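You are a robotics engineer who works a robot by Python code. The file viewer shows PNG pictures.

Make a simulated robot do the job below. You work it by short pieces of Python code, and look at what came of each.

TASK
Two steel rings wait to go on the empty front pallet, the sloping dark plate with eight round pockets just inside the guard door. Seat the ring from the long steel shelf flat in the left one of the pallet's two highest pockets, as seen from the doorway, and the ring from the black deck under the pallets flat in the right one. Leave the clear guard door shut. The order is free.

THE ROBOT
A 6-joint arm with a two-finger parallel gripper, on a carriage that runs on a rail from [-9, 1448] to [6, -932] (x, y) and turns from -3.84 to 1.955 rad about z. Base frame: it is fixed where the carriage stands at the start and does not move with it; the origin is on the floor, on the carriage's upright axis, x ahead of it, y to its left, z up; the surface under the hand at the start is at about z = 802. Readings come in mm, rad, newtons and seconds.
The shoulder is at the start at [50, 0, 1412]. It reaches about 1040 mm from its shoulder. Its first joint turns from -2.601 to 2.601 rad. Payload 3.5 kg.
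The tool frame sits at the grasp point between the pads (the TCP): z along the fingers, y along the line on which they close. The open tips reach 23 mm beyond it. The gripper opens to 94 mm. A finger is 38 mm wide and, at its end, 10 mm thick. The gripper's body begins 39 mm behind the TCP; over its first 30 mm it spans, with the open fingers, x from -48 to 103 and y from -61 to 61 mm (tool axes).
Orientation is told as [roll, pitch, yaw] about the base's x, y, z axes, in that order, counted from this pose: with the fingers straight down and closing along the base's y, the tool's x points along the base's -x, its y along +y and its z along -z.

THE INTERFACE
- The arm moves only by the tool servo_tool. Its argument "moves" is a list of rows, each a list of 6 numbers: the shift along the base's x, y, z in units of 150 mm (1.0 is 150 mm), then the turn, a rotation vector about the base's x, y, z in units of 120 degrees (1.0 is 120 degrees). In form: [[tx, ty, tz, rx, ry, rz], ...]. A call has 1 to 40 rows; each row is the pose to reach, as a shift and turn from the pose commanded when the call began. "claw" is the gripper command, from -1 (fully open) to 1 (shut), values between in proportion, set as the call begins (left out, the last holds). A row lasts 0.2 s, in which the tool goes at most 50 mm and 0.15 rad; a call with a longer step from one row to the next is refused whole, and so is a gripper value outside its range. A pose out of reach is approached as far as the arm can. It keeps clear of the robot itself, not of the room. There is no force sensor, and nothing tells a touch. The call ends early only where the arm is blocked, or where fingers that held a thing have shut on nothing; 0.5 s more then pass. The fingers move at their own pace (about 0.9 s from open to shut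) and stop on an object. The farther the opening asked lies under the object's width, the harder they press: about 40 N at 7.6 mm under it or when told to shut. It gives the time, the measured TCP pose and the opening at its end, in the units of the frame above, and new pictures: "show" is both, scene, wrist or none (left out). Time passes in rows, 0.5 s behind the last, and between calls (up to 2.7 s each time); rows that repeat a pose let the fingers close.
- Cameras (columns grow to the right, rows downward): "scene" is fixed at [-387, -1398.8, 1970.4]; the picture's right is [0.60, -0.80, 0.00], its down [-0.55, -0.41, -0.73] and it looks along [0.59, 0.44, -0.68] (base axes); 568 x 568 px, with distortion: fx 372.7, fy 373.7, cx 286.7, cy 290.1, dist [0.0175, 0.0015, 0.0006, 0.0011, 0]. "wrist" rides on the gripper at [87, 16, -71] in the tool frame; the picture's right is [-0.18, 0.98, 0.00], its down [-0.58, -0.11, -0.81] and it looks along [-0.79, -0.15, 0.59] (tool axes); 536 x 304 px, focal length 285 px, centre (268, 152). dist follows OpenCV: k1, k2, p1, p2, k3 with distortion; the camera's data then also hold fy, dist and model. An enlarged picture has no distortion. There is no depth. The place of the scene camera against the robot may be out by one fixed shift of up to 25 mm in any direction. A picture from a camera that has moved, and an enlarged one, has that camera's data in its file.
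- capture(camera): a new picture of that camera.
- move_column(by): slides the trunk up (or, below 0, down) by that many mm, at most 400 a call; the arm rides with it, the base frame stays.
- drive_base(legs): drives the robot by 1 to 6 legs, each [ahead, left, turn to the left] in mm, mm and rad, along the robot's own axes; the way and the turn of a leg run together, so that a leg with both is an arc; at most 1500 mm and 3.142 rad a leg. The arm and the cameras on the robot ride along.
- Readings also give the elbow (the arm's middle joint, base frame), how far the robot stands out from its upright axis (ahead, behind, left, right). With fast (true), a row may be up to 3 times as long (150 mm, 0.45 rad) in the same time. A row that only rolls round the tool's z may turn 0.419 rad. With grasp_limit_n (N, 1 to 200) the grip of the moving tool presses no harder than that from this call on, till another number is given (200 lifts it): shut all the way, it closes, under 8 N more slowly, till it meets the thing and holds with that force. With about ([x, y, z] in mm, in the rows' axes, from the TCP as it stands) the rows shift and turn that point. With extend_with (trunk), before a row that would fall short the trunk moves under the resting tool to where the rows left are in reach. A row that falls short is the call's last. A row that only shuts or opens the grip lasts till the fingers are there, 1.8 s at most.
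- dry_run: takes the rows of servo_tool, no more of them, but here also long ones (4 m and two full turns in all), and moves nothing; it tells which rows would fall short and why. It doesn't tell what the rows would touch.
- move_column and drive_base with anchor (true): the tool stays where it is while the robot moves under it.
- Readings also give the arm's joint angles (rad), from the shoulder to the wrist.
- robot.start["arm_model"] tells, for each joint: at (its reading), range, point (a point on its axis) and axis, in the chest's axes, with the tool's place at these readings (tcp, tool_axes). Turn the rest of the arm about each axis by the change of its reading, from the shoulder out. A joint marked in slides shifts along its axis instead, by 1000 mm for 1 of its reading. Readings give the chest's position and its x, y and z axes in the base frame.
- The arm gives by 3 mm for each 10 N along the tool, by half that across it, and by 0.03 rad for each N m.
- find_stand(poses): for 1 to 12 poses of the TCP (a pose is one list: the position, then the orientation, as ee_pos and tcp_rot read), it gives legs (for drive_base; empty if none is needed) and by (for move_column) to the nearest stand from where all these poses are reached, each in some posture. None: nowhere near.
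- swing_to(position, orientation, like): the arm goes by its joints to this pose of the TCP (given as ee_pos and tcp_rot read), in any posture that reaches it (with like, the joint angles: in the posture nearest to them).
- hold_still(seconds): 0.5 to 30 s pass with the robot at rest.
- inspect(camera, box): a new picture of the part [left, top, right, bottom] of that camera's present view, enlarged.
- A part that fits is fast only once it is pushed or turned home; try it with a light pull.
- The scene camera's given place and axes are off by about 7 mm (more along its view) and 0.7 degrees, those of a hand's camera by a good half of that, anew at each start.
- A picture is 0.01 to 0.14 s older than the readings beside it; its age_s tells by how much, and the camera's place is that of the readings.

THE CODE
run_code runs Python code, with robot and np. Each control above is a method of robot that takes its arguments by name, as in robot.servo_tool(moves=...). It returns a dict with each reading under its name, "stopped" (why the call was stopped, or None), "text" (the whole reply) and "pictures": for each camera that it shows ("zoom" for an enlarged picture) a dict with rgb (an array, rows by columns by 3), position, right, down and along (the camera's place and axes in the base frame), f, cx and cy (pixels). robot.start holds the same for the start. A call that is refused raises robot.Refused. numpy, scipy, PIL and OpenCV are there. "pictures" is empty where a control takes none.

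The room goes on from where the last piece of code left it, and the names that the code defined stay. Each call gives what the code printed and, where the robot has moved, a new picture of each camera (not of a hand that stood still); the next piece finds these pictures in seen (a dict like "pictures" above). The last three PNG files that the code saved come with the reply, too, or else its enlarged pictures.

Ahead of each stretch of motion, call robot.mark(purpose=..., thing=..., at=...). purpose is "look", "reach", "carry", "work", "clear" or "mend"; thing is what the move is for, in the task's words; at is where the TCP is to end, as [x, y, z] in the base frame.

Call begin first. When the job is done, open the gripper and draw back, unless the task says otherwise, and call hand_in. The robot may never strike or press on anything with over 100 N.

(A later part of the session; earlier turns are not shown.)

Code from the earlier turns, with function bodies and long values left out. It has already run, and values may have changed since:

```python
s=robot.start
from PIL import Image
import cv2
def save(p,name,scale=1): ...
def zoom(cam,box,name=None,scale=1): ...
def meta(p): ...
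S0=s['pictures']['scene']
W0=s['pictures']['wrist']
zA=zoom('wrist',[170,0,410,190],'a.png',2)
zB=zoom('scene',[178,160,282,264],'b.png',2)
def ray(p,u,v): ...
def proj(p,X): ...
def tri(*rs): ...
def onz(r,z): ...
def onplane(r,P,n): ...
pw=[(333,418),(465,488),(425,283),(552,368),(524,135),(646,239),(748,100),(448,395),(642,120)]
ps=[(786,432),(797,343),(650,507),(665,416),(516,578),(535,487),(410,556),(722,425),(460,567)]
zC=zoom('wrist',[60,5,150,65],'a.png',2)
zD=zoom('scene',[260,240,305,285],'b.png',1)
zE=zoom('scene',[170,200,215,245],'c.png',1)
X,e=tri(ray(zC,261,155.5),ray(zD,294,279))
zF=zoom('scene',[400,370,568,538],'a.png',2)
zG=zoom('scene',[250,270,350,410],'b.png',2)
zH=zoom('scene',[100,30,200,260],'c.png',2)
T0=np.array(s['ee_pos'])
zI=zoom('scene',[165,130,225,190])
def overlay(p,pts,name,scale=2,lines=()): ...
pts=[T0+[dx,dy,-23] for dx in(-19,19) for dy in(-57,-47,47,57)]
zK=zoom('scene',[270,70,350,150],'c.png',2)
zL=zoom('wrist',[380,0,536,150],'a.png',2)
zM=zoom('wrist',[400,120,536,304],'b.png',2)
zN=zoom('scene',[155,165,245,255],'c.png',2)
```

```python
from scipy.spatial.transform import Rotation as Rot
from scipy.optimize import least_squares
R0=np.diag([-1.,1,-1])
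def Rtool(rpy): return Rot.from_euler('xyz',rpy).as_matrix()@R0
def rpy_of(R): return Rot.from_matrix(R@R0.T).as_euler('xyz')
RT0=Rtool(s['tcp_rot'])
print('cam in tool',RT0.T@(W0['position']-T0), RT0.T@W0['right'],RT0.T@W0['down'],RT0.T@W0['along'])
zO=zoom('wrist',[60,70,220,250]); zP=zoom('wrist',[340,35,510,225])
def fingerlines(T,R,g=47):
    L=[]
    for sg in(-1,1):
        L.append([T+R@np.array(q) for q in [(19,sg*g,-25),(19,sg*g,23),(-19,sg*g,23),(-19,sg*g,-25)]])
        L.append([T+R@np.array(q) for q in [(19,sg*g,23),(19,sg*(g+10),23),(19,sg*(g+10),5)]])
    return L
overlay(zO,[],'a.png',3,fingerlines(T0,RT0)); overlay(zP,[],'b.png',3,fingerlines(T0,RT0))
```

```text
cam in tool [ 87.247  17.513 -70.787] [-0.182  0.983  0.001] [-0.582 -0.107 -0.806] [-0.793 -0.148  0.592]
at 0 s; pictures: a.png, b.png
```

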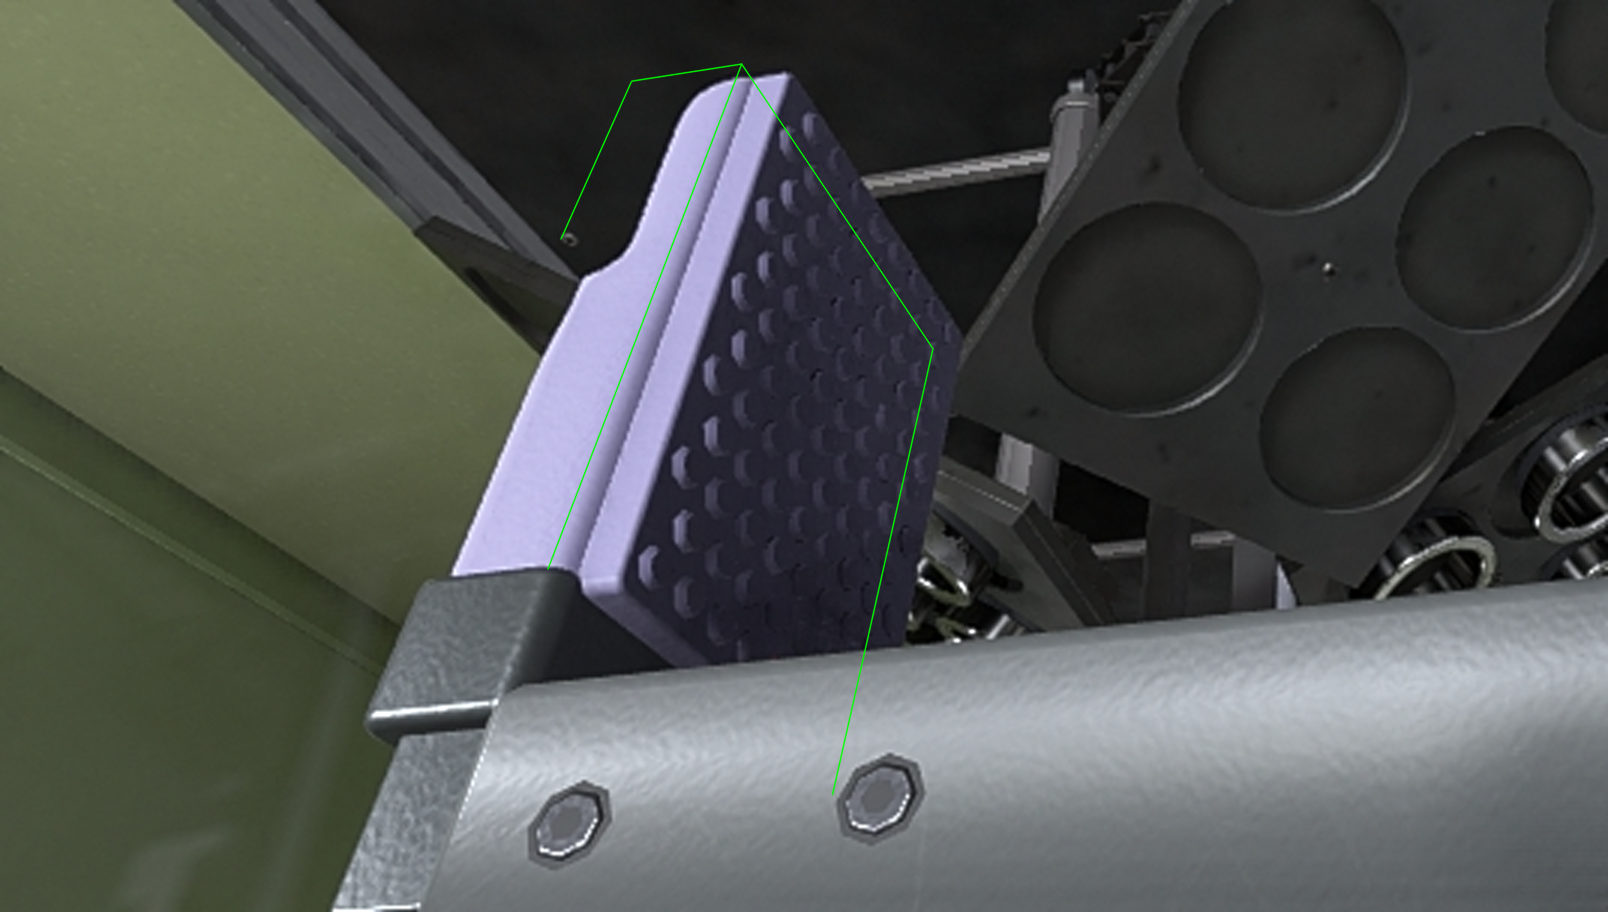

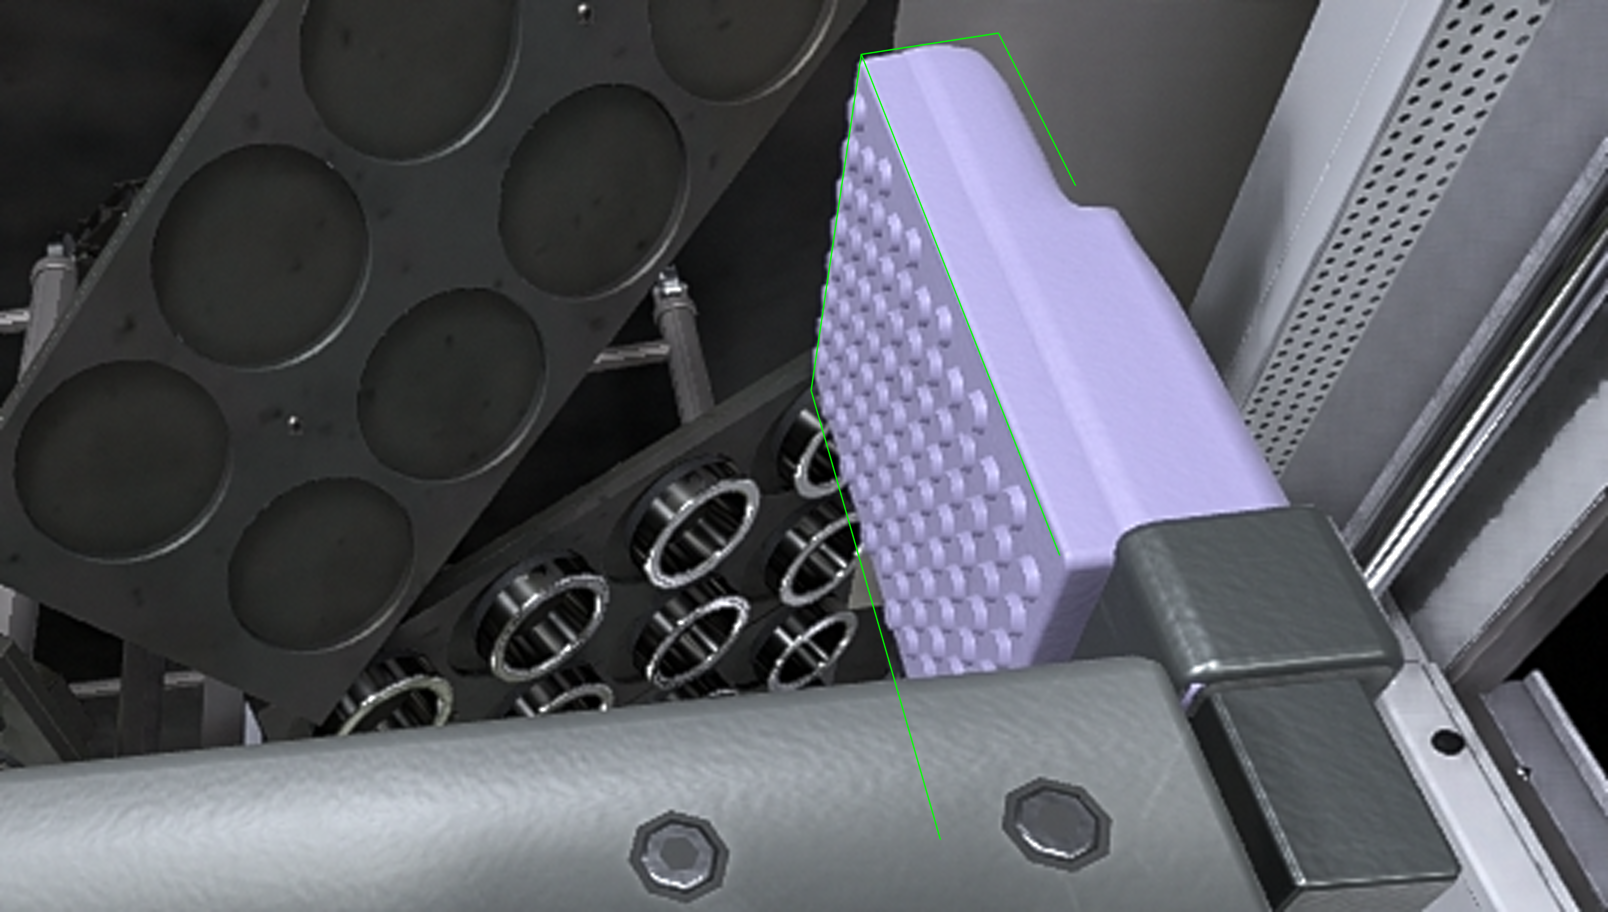

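```python
def camR(p): return np.stack([p['right'],p['down'],p['along']],1)
def ortho(M):
    U,_,Vt=np.linalg.svd(M); return U@Vt
CT=np.array([87.2,16.2,-70.9]); CR=ortho(RT0.T@camR(W0))
def isscene(p): return abs(p['position'][2]-1970.4)<3
def corr(p,d):
    q=dict(p); R=ortho(camR(p)); 
    q['position']=np.array(p['position'])+R@d[:3]
    R2=R@Rot.from_rotvec(d[3:6]).as_matrix()
    q['right'],q['down'],q['along']=R2.T
    return q
def toolcam(p):
    q=dict(p); q['position']=CT; q['right'],q['down'],q['along']=CR.T; return q
OBS={ # name: list of (pic,u,v,sigma px)
 'scrHi':[(zA,224,197.5,.5),(zB,361,212.5,1)],
 'scrLo':[(zA,321,60,.5),(zB,230,283.5,1)],
 'ringD':[(zC,261,155.5,2),(zD,294,279,2)],
 'dot':[(zM,481,115,.7),(zI,521.5,237.5,2)],
 'dot2':[(zM,507,125,.7),(zI,500,201,2)],
}
for i in range(7): OBS['pk%d'%i]=[(zA,pw[i][0]/2,pw[i][1]/2,3),(zB,ps[i][0]/2,ps[i][1]/2,2)]
FIX=[(zI,752/2,980/2,3,T0+[-19,-56,-23]),(zI,872/2,918/2,3,T0+[19,-56,-23]),(zI,428/2,853/2,2,T0+[-19,47.5,-23]),(zI,548/2,793/2,2,T0+[19,47.5,-23])]
TFIX=[(zO,791/3,72/3,1.5,(19,-47.3,23)),(zO,963/3,338/3,1.5,(-19,-47.3,23)),(zP,862/3,58/3,1.5,(19,47.3,23)),(zP,817/3,372/3,2.5,(-19,47.3,23))]
ZP={'ringD':(822,3)}
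VERT=[(zG,537/2,1058/2,zK,541/2,284/2)]
def BA(verbose=True):
    global DS,DW,PT
    names=list(OBS)
    X0=[tri(*[ray(o[0],o[1],o[2]) for o in OBS[k]])[0] for k in names]
    def res(x,det=False):
        ds,dw=x[:6],x[6:12]; r=[ds[:3]/13,ds[3:]/0.008,dw[:3]/2.8,dw[3:]/0.005]; D={}
        for i,k in enumerate(names):
            X=x[13+3*i:16+3*i]; D[k]=[]
            for p,u,v,sg in OBS[k]:
                e=(proj(corr(p,ds if isscene(p) else dw),X)[0]-[u,v]); r.append(e/sg); D[k].append(np.round(e,1).tolist())
            if k in ZP: r.append([(X[2]-ZP[k][0])/ZP[k][1]])
        D['fix']=[];D['tfix']=[]
        for p,u,v,sg,X in FIX:
            e=proj(corr(p,ds),X)[0]-[u,v]; r.append(e/sg); D['fix'].append(np.round(e,1).tolist())
        for p,u,v,sg,X in TFIX+[(zO,622/3,590/3,2,(19,-47.3,x[12])),(zP,1066/3,565/3,2,(19,47.3,x[12]))]:
            e=proj(corr(toolcam(p),dw),np.array(X,float))[0]-[u,v]; r.append(e/sg); D['tfix'].append(np.round(e,1).tolist())
        for p,u,v,p2,u2,v2 in VERT:
            nn=np.cross(ray(corr(p,ds),u,v)[1],ray(corr(p2,ds),u2,v2)[1]); r.append([nn[2]/np.linalg.norm(nn)/0.002])
        return D if det else np.concatenate(r)
    x0=np.concatenate([np.zeros(12),[-25],np.ravel(X0)])
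    sol=least_squares(res,x0,x_scale=np.r_[[1]*3,[.001]*3,[1]*3,[.001]*3,np.ones(len(x0)-12)],loss='soft_l1')
    x=sol.x; DS,DW=x[:6],x[6:12]; PT={k:x[13+3*i:16+3*i] for i,k in enumerate(names)}
    sd=np.sqrt(np.diag(np.linalg.pinv(sol.jac.T@sol.jac)))
    print('DS',DS[:3],np.degrees(DS[3:]),'DW',DW[:3],np.degrees(DW[3:]),x[12],'cost',sol.cost)
    if verbose:
        D=res(x,True)
        for i,k in enumerate(names): print(k,PT[k].round(1),sd[13+3*i:16+3*i].round(1),D[k])
        print(D['fix'],D['tfix'])
BA()
def C(p): return corr(p,DS if isscene(p) else DW)
def cray(p,u,v,sc=1): return ray(C(p),u/sc,v/sc)
print('shelf ring',onz(cray(zE,279,288),822),onz(cray(zE,279,288),826))
def line2(p,a,b,sc,q,c,d,sc2,x):
    o1,d1=cray(p,*a,sc);_,d2=cray(p,*b,sc);n1=np.cross(d1,d2)
    o2,d1=cray(q,*c,sc2);_,d2=cray(q,*d,sc2);n2=np.cross(d1,d2)
    return [np.linalg.solve(np.array([n1,n2,[1,0,0]]),[n1@o1,n2@o2,xx]).round(1) for xx in x]
print('duct edge',line2(zN,(192,590),(1136,80),2,zL,(1008,0),(762,490),2,[700,1000]))
print('duct foot',line2(zN,(222,712),(1136,195),2,zL,(889,0),(718,405),2,[700,1000]))
print('shelf edge',line2(zN,(402,944),(645,793),2,zL,(497,0),(468,185),2,[700,900]))
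print('rod',line2(zN,(345,297),(860,35),2,zL,(1072,315),(862,608),2,[750,1000]))
for nm,(u,v) in dict(postin=(243,817),postmid=(197,848),postout=(147,875),sill1=(402,944)).items(): print(nm,onz(cray(zN,u,v,2),803))
print('R foot',onz(cray(zG,537,1058,2),0))
```

```text
DS [-1.935  9.642 13.629] [-0.17   0.113 -0.152] DW [-1.076  1.128 -6.092] [-0.024 -0.005  0.524] -28.08154143651966 cost 7.000850426267514
scrHi [ 811.6 -250.3 1031.2] [2.  1.1 2. ] [[-0.0, -0.2], [0.3, -0.6]]
scrLo [ 735.4 -149.7  958.2] [1.8 1.1 2.4] [[0.0, -0.1], [0.3, -0.3]]
ringD [ 741.9 -542.4  820.6] [2.2 2.5 2.8] [[-0.1, -0.1], [0.1, -0.3]]
dot [1106.   196.3 1033.6] [9.8 7.6 5.6] [[-0.0, -0.0], [-0.0, -0.2]]
dot2 [1121.6  228.2 1043.1] [10.7  8.6  5.9] [[0.0, 0.1], [0.1, 0.3]]
pk0 [ 798.6 -300.2 1049.5] [3.3 2.4 2.9] [[0.1, 1.3], [-0.2, 0.5]]
pk1 [ 862.4 -252.  1049.5] [4.1 2.8 3.3] [[0.1, 1.0], [-0.1, 0.3]]
pk2 [ 760.8 -250.  1012.4] [3.2 2.4 3.1] [[-0.0, 0.8], [-0.2, 0.3]]
pk3 [ 824.2 -202.  1012.9] [4.1 2.9 3.6] [[0.0, 1.1], [-0.2, 0.4]]
pk4 [ 721.7 -199.9  976.7] [3.1 2.5 3.5] [[-0.2, 1.0], [-0.4, 0.4]]
pk5 [ 785.3 -151.9  976.8] [4.  3.1 3.9] [[-0.1, 0.9], [-0.3, 0.3]]
pk6 [ 747.5 -101.6  940.1] [4.  3.4 4.4] [[-0.2, 1.0], [-0.4, 0.3]]
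[[-1.7, 1.1], [-0.2, 0.2], [-0.7, 0.1], [1.3, 0.0]] [[0.3, -0.7], [1.6, 1.2], [-0.4, 0.1], [-0.7, 2.3], [-1.9, -1.3], [0.5, 0.4]]
shelf ring [714.115  65.005 822.   ] [710.23   59.845 826.   ]
duct edge [array([700. , 134.9, 901. ]), array([1000. ,  142.5,  895.2])]
duct foot [array([700. , 132.3, 842.8]), array([1000. ,  137.2,  839.4])]
shelf edge [array([700. ,  -9.1, 802.3]), array([900. ,  -7.6, 801.3])]
rod [array([750. , 164.9, 971.8]), array([1000. ,  161. ,  974.4])]
postin [626.378 115.549 803.   ]
postmid [598.787 113.116 803.   ]
postout [572.606 114.405 803.   ]
sill1 [603.092 -10.026 803.   ]
R foot [ 578.652 -756.295    0.   ]
at 0 s; pictures: none, as the robot has not moved
```

```python
def basis(n):
    n=np.array(n,float); n/=np.linalg.norm(n)
    a=np.cross([0,0,1.],n) if abs(n[2])<0.9999 else np.array([1.,0,0]); a/=np.linalg.norm(a); return a,np.cross(n,a),n
def circ(c,r,n=(0,0,1),N=90):
    a,b,n=basis(n); t=np.linspace(0,2*np.pi,N)
    return np.array(c)+r*(np.outer(np.cos(t),a)+np.outer(np.sin(t),b))
def ringlines(top,n=(0,0,1),ro=25.5,ri=19.5,h=18):
    n=np.array(n,float); return [circ(top,ro,n),circ(top,ri,n),circ(top-h*n,ro,n)]
def bright(p,g=0.55):
    q=dict(p); q['rgb']=(255*(np.asarray(p['rgb'])/255.)**g).astype(np.uint8); return q
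overlay(bright(C(zC)),[],'a.png',2,ringlines(PT['ringD']))
overlay(bright(C(zD)),[],'b.png',2,ringlines(PT['ringD']))
P=np.array([PT['pk%d'%i] for i in range(7)]+[PT['scrHi'],PT['scrLo']]); c=P.mean(0); n=np.linalg.svd(P-c)[2][2]; n*=np.sign(n[2]); print(n,np.degrees(np.arccos(n[2])),np.degrees(np.arctan2(-n[1],-n[0])))
d=PT['scrHi']-PT['scrLo']; print(np.linalg.norm(d),np.degrees(np.arctan2(d[1],d[0])),np.degrees(np.arcsin(d[2]/np.linalg.norm(d))))
zQ=zoom('scene',[228,176,268,216])
overlay(bright(C(zQ)),[PT['scrHi']],'c.png',2,[circ(PT[k]-dd*n,34,n) for k in('pk0','pk3') for dd in(0,5)])
```

```text
[-0.303  0.397  0.866] 29.983533066739728 -52.68887050101947
145.80068226985117 -52.846650458353096 30.058950919674658
at 0 s; pictures: a.png, b.png, c.png
```

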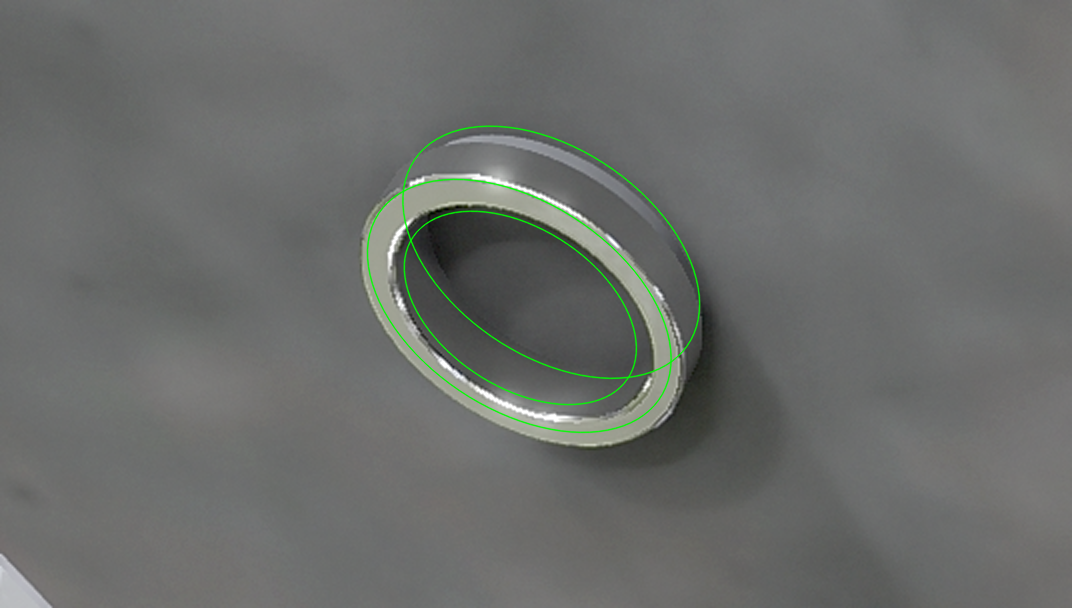

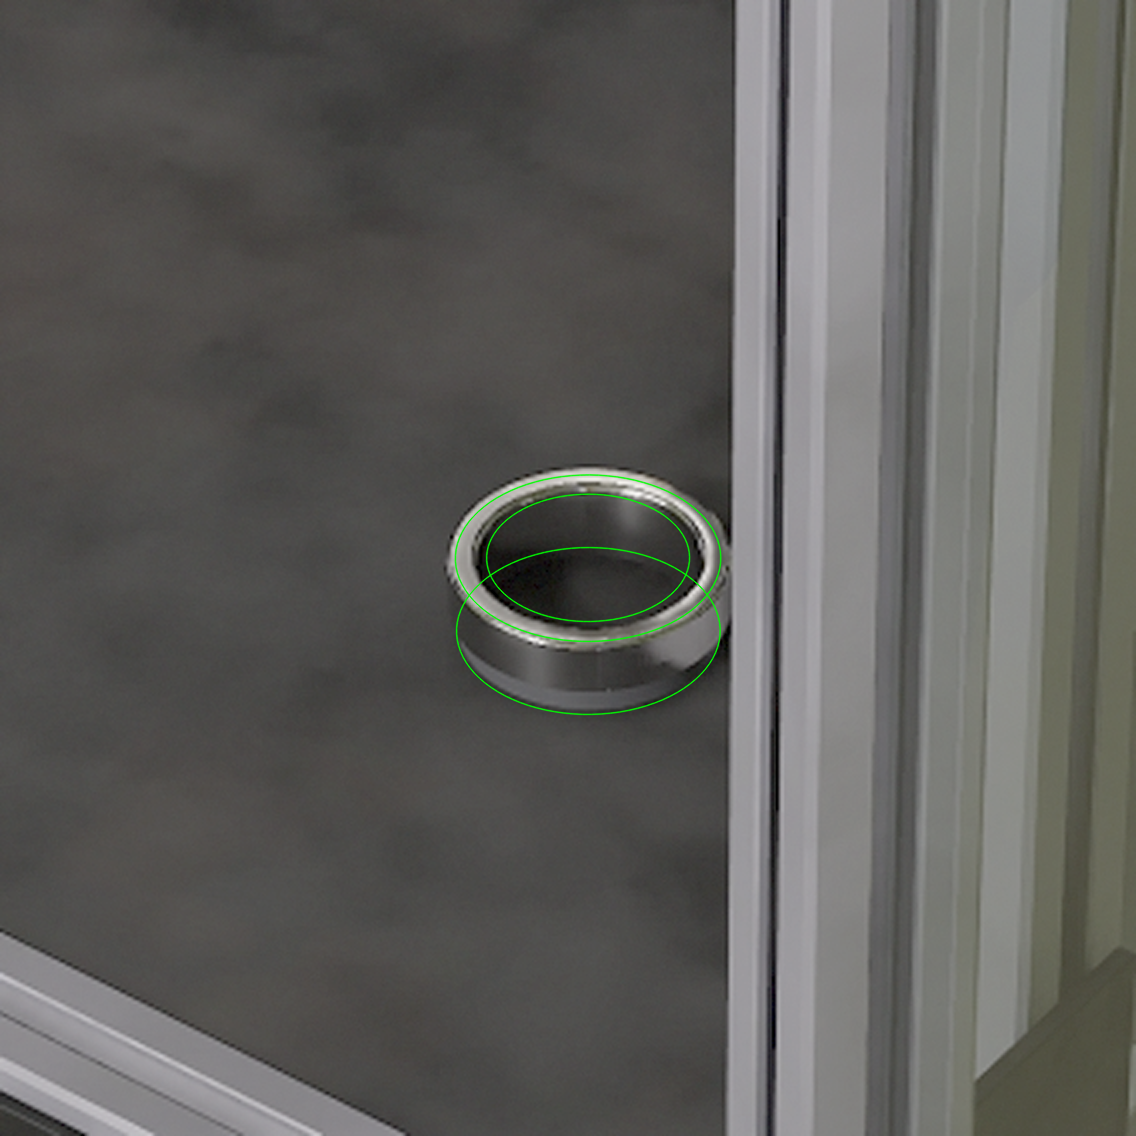

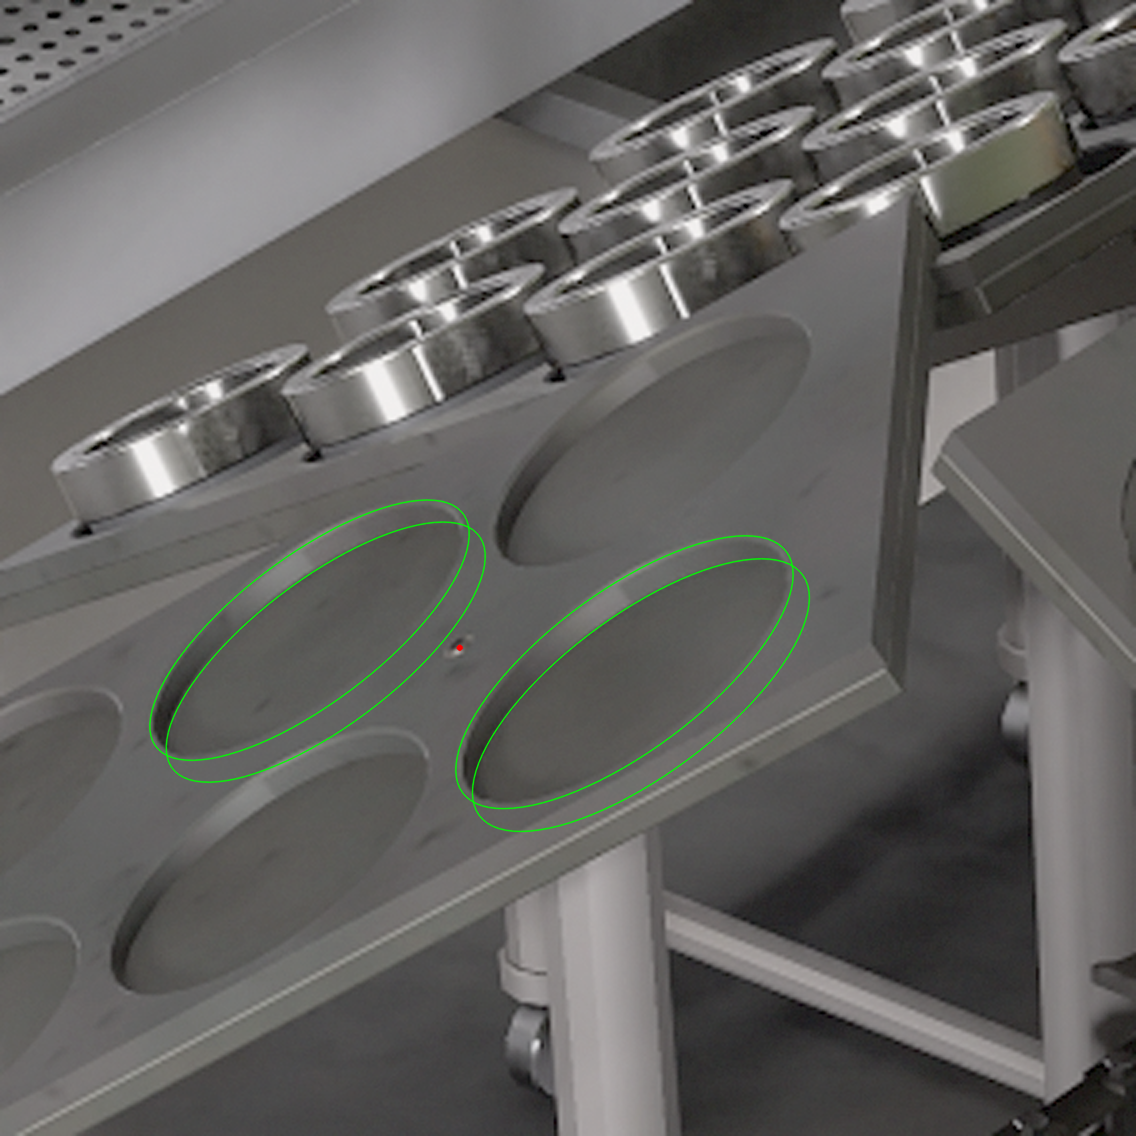

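```python
ZP['ringD']=(818,3); OBS['ringD']=[(zC,262,157,2),(zD,294.5,279,2)]; BA(False)
P=np.array([PT['pk%d'%i] for i in range(7)]+[PT['scrHi'],PT['scrLo']]); c=P.mean(0); n=np.linalg.svd(P-c)[2][2]; n*=np.sign(n[2])
cs=[onplane(cray(zQ,873,647,2),c,n),onplane(cray(zQ,912,196,2),c,n),onplane(cray(zN,641,782,2),c,n),onplane(cray(zL,477,100,2),c,n)]
print('corners',np.round(cs))
p2=onz(cray(zQ,950,437,2),cs[0][2]); print('pallet2 top corner',p2)
print('pallet2 edge',onplane(cray(zB,1136,570,2),p2,np.array([0,-.5,.866])), 'top edge',onz(cray(zB,1136,215,2),p2[2]))
Wc=T0+[0,1.3,172]; ax=np.array([-0.3461,-0.9382,0])
print('wrist centre px',proj(C(zI),Wc)*2,[ (k,(proj(C(zI),Wc+k*ax)*2).round()) for k in (30,40,50,60)])
print('body corners',onz(cray(zI,655,712,2),T0[2]+39)-T0,onz(cray(zI,820,590,2),T0[2]+48)-T0,onz(cray(zI,635,618,2),T0[2]+60)-T0,onz(cray(zI,810,535,2),T0[2]+60)-T0)
print('ringD',PT['ringD'],'shelf ring',onz(cray(zE,279,288),818.5))
# door
print('R foot',onz(cray(zG,537,1058,2),0))
print('post top',onplane(cray(zK,541,284,2),np.array([575,0,0]),np.array([1.,0,0])))
for zz in (770,790,810): print('door bottom',zz,onz(cray(zG,480,370,2),zz),onz(cray(zF,112,1037,2),zz),onz(cray(zF,160,1015,2),zz))
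for zz in (1630,1650,1670): print('door top',zz,onz(cray(zK,295,424,2),zz),onz(cray(zK,425,405,2),zz),onz(cray(zK,1136,1000,2),zz))
```

```text
DS [-0.6   11.472  6.26 ] [-0.185  0.125 -0.144] DW [-1.133  1.189 -6.095] [0.005 0.017 0.556] -28.103199849446554 cost 6.770549400192072
corners [[ 797. -360. 1074.]
 [ 922. -264. 1074.]
 [ 634. -143.  918.]
 [ 759.  -50.  919.]]
pallet2 top corner [ 859.252 -324.657 1074.295]
pallet2 edge [ 860.927 -447.896 1003.141] top edge [1016.015 -331.066 1074.295]
wrist centre px [[481.966   0.768]] [(30, array([[539.,  46.]])), (40, array([[558.,  62.]])), (50, array([[577.,  77.]])), (60, array([[597.,  93.]]))]
body corners [-24.467 -46.09   39.   ] [ 26.93  -46.045  48.   ] [-24.908 -45.11   60.   ] [ 27.342 -44.917  60.   ]
ringD [ 743.381 -543.678  817.954] shelf ring [716.225  68.115 818.5  ]
R foot [ 575.571 -760.831    0.   ]
post top [ 575.   -760.43 1649.26]
door bottom 770 [ 510.729 -750.215  770.   ] [   88.276 -1499.187   770.   ] [  107.774 -1511.966   770.   ]
door bottom 790 [ 495.563 -761.16   790.   ] [   80.223 -1497.521   790.   ] [   99.393 -1510.084   790.   ]
door bottom 810 [ 480.397 -772.106  810.   ] [   72.171 -1495.854   810.   ] [   91.012 -1508.203   810.   ]
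door top 1630 [ 527.035 -735.075 1630.   ] [ 552.618 -748.59  1630.   ] [  371.338 -1013.501  1630.   ]
door top 1650 [ 471.077 -775.667 1650.   ] [ 495.099 -788.357 1650.   ] [  324.881 -1037.101  1650.   ]
door top 1670 [ 415.118 -816.258 1670.   ] [ 437.579 -828.123 1670.   ] [  278.424 -1060.702  1670.   ]
at 0 s; pictures: none, as the robot has not moved
```

```python
LOG=[]
def st(r,show=True):
    global last,T,RT
    last=r; LOG.append(r); T=np.array(r['ee_pos']); RT=Rtool(r['tcp_rot'])
    if show: print(r['text'])
    return r
def claw(g): return float(np.clip(1-2*g/94.,-1,1))
def ease(N):
    t=np.arange(1,N+1)/N; return 0.5*t+0.5*(3*t*t-2*t**3)
def rows_to(P1,R1,P0=None,R_0=None,step=35,astep=0.11,nmin=1,keepz=True):
    P0=T if P0 is None else P0; R_0=RT if R_0 is None else R_0
    d=np.array(P1,float)-P0; rv=Rot.from_matrix(R1@R_0.T).as_rotvec()
    N=max(nmin,int(np.ceil(max(np.linalg.norm(d[:2])/step,np.linalg.norm(rv)/astep))))
    rows=[]
    for a in ease(N):
        Ra=Rot.from_rotvec(rv*a).as_matrix()@R_0; q=d*a
        if keepz: q[2]=172*(Ra[2,2]-R_0[2,2])
        rows.append([*(q/150),*(rv*a/np.radians(120))])
    return np.array(rows).tolist()
st(s,False)
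YAW=np.radians(37.3); RG=Rtool([0,0,YAW])
robot.mark(purpose='reach',thing='ring on the black deck',at=[743,-543,833])
st(robot.drive_base(legs=[[1.4,-230,0]]))
rows=rows_to([743,-543,T[2]],RG)
print(robot.dry_run(moves=rows)['text'])
if not last['stopped']: st(robot.servo_tool(moves=rows,claw=claw(76)))
```

```text
time_s: 2.0
ee_pos: [594.9, -427.0, 1239.7]
tcp_rot: [0.0, -0.001, -0.001]
finger_gap: 94.0
joint angles: [0.354, 0.0, 0.089, 0.089, 0.0, -1.571, -0.354]
elbow: [501.8, -389.8, 1411.6]
trunk travel left (down, up): [-937.0, 33.0]
robot x, y, heading: [-0.7, -227.6, 0.002]
stands out: [641.0, 287.0, 1885.0, 916.0]
chest position: [0.6, -225.5, 1412.3]
chest axes: [[1.0, 0.0, 0.0003], [0.0, 1.0, 0.0001], [-0.0003, -0.0001, 1.0]]
every row is in reach
time_s: 3.8
ee_pos: [745.4, -541.9, 1239.6]
tcp_rot: [-0.002, 0.005, 0.654]
finger_gap: 75.9
joint angles: [0.426, 0.0, 0.182, 0.182, -0.005, -1.573, -1.079]
elbow: [657.2, -503.1, 1411.3]
joints allow a turn about the tool's z of: [4.014, -1.92]
trunk travel left (down, up): [-937.0, 33.0]
robot x, y, heading: [-0.7, -228.1, 0.002]
stands out: [795.0, 287.0, 1886.0, 916.0]
chest position: [1.0, -225.9, 1412.3]
chest axes: [[1.0, 0.0, 0.0], [0.0, 1.0, 0.0], [0.0, 0.0, 1.0]]
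at 4 s; pictures: scene, wrist
```

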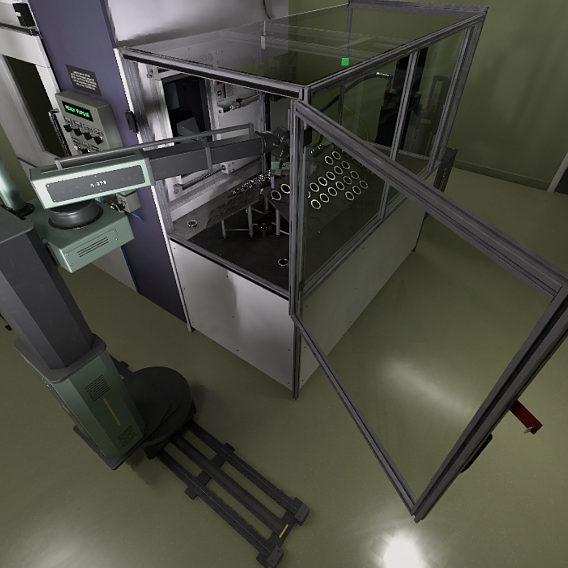

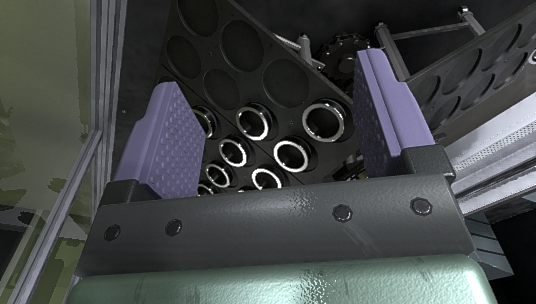

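```python
def tool_from_cam(p):
    R=ortho(camR(p))@CR.T; return np.array(p['position'])-R@CT,R
def fk(r):
    q=r['joint angles']; Rc=ortho(np.array(r['chest axes']).T); Pc=np.array(r['chest position'])
    R1=Rot.from_rotvec([0,0,-q[0]]).as_matrix(); W=np.array([50,0,0])+R1@[399.9+1000*(q[2]+q[3]),0,0]
    R=R1@Rot.from_rotvec([q[4],0,0]).as_matrix()@Rot.from_rotvec([0,-(q[5]+np.pi/2),0]).as_matrix()@Rot.from_rotvec([0,0,-q[6]]).as_matrix()@R0
    return Pc+Rc@(W+172*R[:,2]),Rc@R
def cmp(r,p):
    a,Ra=tool_from_cam(p); b,Rb=fk(r); print('read',r['ee_pos'],r['tcp_rot'],'| cam',a.round(1),rpy_of(Ra).round(4).tolist(),'| fk',b.round(1),rpy_of(Rb).round(4).tolist())
cmp(s,W0); W1=seen['wrist']; cmp(last,W1); r1=last
z1a=zoom('wrist',[410,30,536,140]); overlay(bright(C(z1a)),[PT['scrHi'],PT['scrLo']],'a.png',3,[circ(PT[k],33.3,n) for k in('pk0','pk1')])
z1b=zoom('scene',[250,125,310,185]); Tc,Rc=tool_from_cam(W1); overlay(bright(C(z1b)),[],'b.png',2,fingerlines(Tc,Rc,38))
z1c=zoom('scene',[50,80,170,200],'c.png',2)
```

```text
read [593.6, -201.6, 1240.5] [0.0, -0.001, -0.001] | cam [ 593.6 -200.3 1240.4] [0.0, -0.001, -0.001] | fk [ 591.9 -199.5 1240.7] [0.0001, 0.0002, 0.0]
read [745.4, -541.9, 1239.6] [-0.002, 0.005, 0.654] | cam [ 746.3 -542.2 1240.7] [-0.0001, 0.0045, 0.652] | fk [ 745.9 -542.2 1240.3] [-0.0004, 0.0054, 0.653]
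at 4 s; pictures: a.png, b.png, c.png
```

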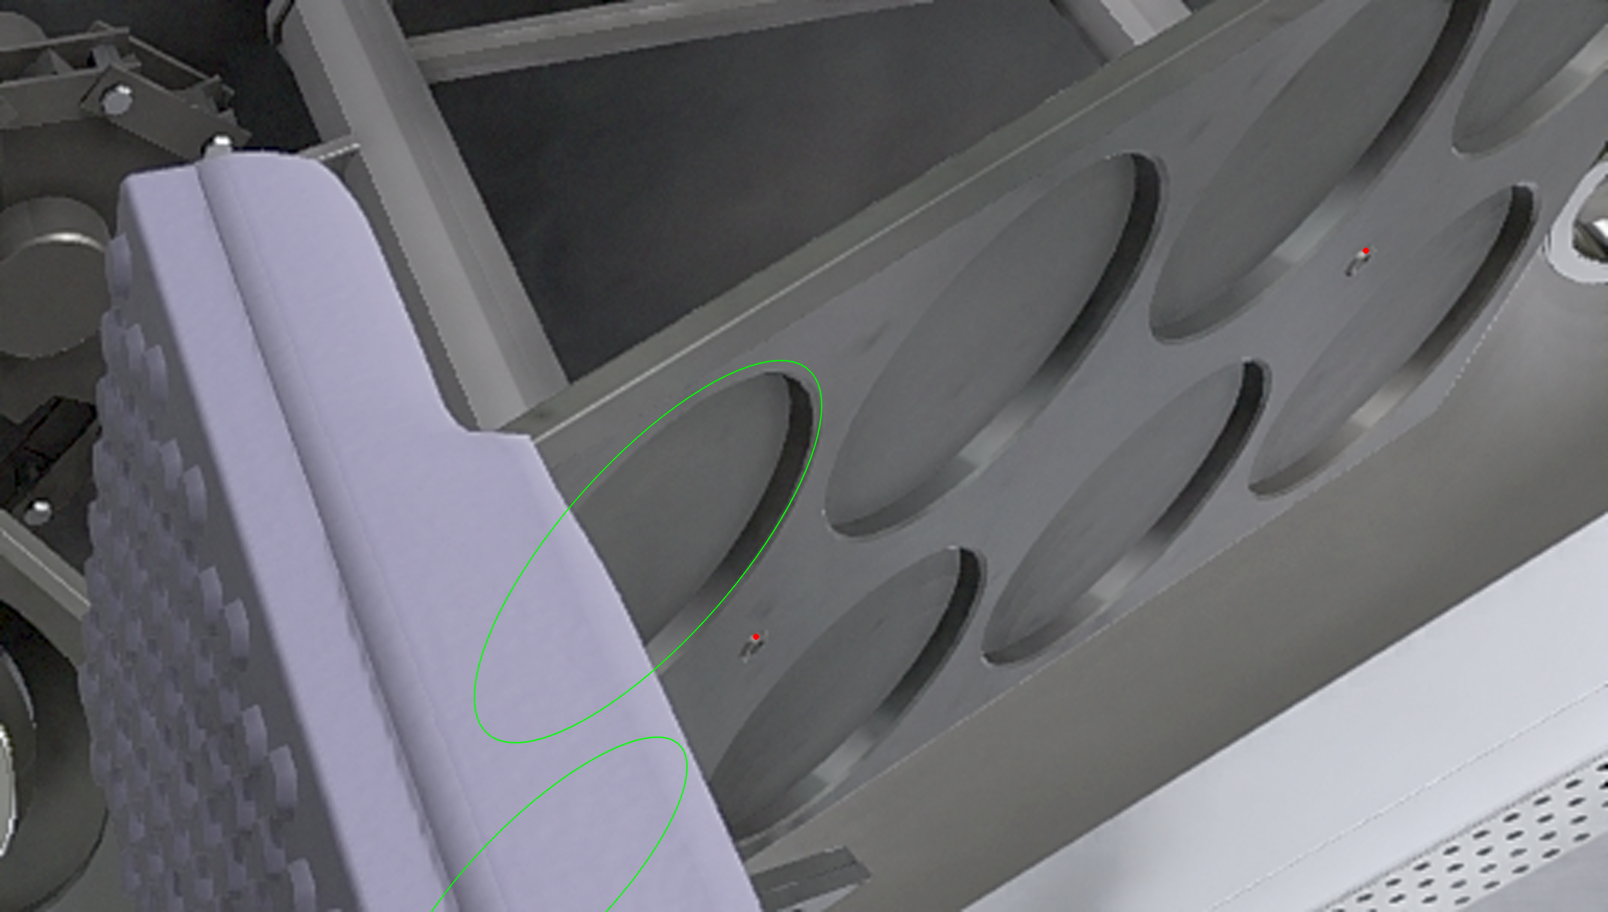

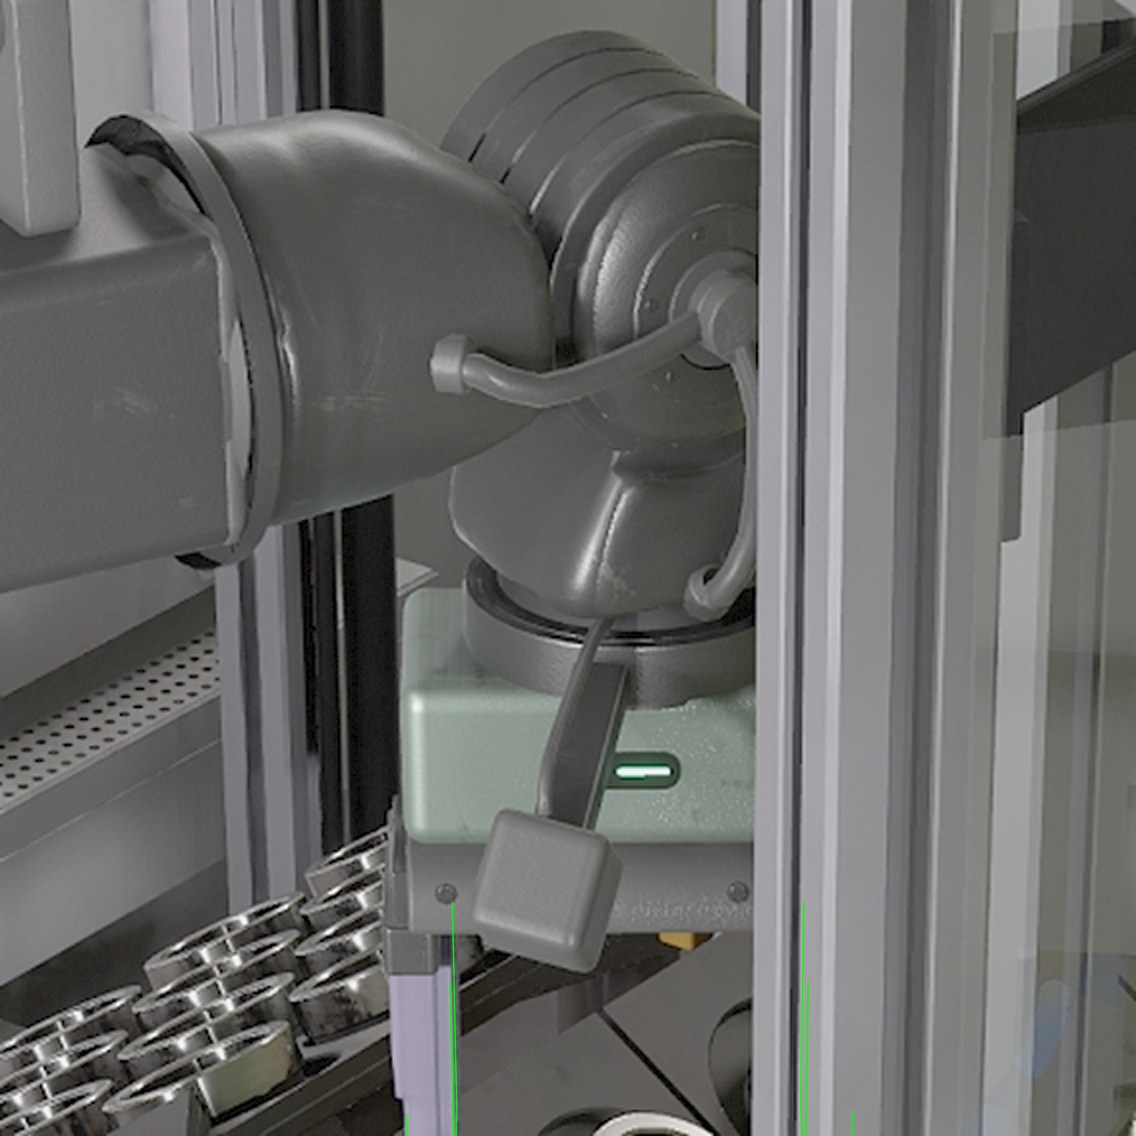

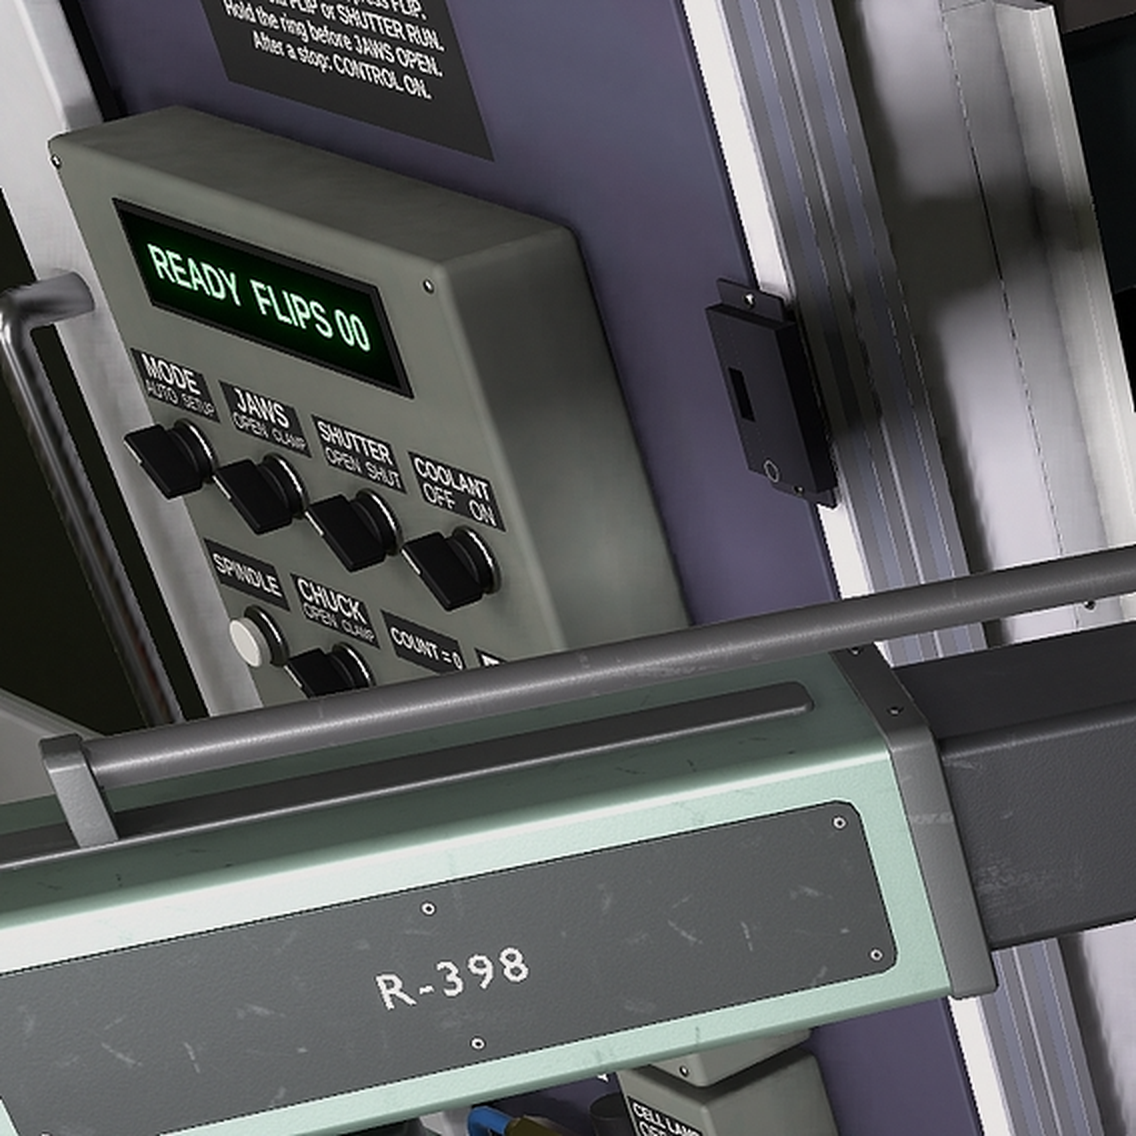

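```python
OBS['scrHi'].append((z1a,753/3,645/3,1.5)); OBS['scrLo'].append((z1a,1360/3,260/3,1.5)); BA(False)
r2=st(robot.move_column(by=-377))
W2=robot.capture(camera='wrist')['pictures']['wrist']; cmp(r2,W2)
z2a=zoom('wrist',[178,0,358,102]); overlay(bright(C(z2a),0.7),[],'a.png',3,ringlines(PT['ringD'],ro=27,ri=21,h=16))
z2b=zoom('scene',[255,222,305,272]); Tc,Rc=tool_from_cam(W2); overlay(bright(C(z2b)),[],'b.png',2,fingerlines(Tc,Rc,38))
```

```text
DS [2.252 9.931 8.012] [-0.206  0.034 -0.227] DW [-1.447  1.324 -6.105] [0.053 0.181 0.42 ] -28.12699875718977 cost 7.4907290115055964
time_s: 8.5
ee_pos: [746.9, -541.4, 862.0]
tcp_rot: [-0.002, 0.004, 0.65]
finger_gap: 75.9
joint angles: [0.424, 0.0, 0.182, 0.182, -0.005, -1.571, -1.075]
elbow: [655.3, -500.4, 1031.4]
trunk travel left (down, up): [-560.0, 410.0]
robot x, y, heading: [-0.7, -228.1, 0.002]
stands out: [796.0, 287.0, 1886.0, 916.0]
chest position: [0.5, -227.2, 1035.2]
chest axes: [[1.0, 0.0, 0.0], [0.0, 1.0, 0.0], [0.0, 0.0, 1.0]]
read [746.9, -541.4, 862.0] [-0.002, 0.004, 0.65] | cam [ 746.6 -540.3  863.6] [0.001, 0.0029, 0.6486] | fk [ 746.4 -542.2  863.2] [-0.0022, 0.0045, 0.651]
at 8 s; pictures: scene, wrist, a.png, b.png
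```

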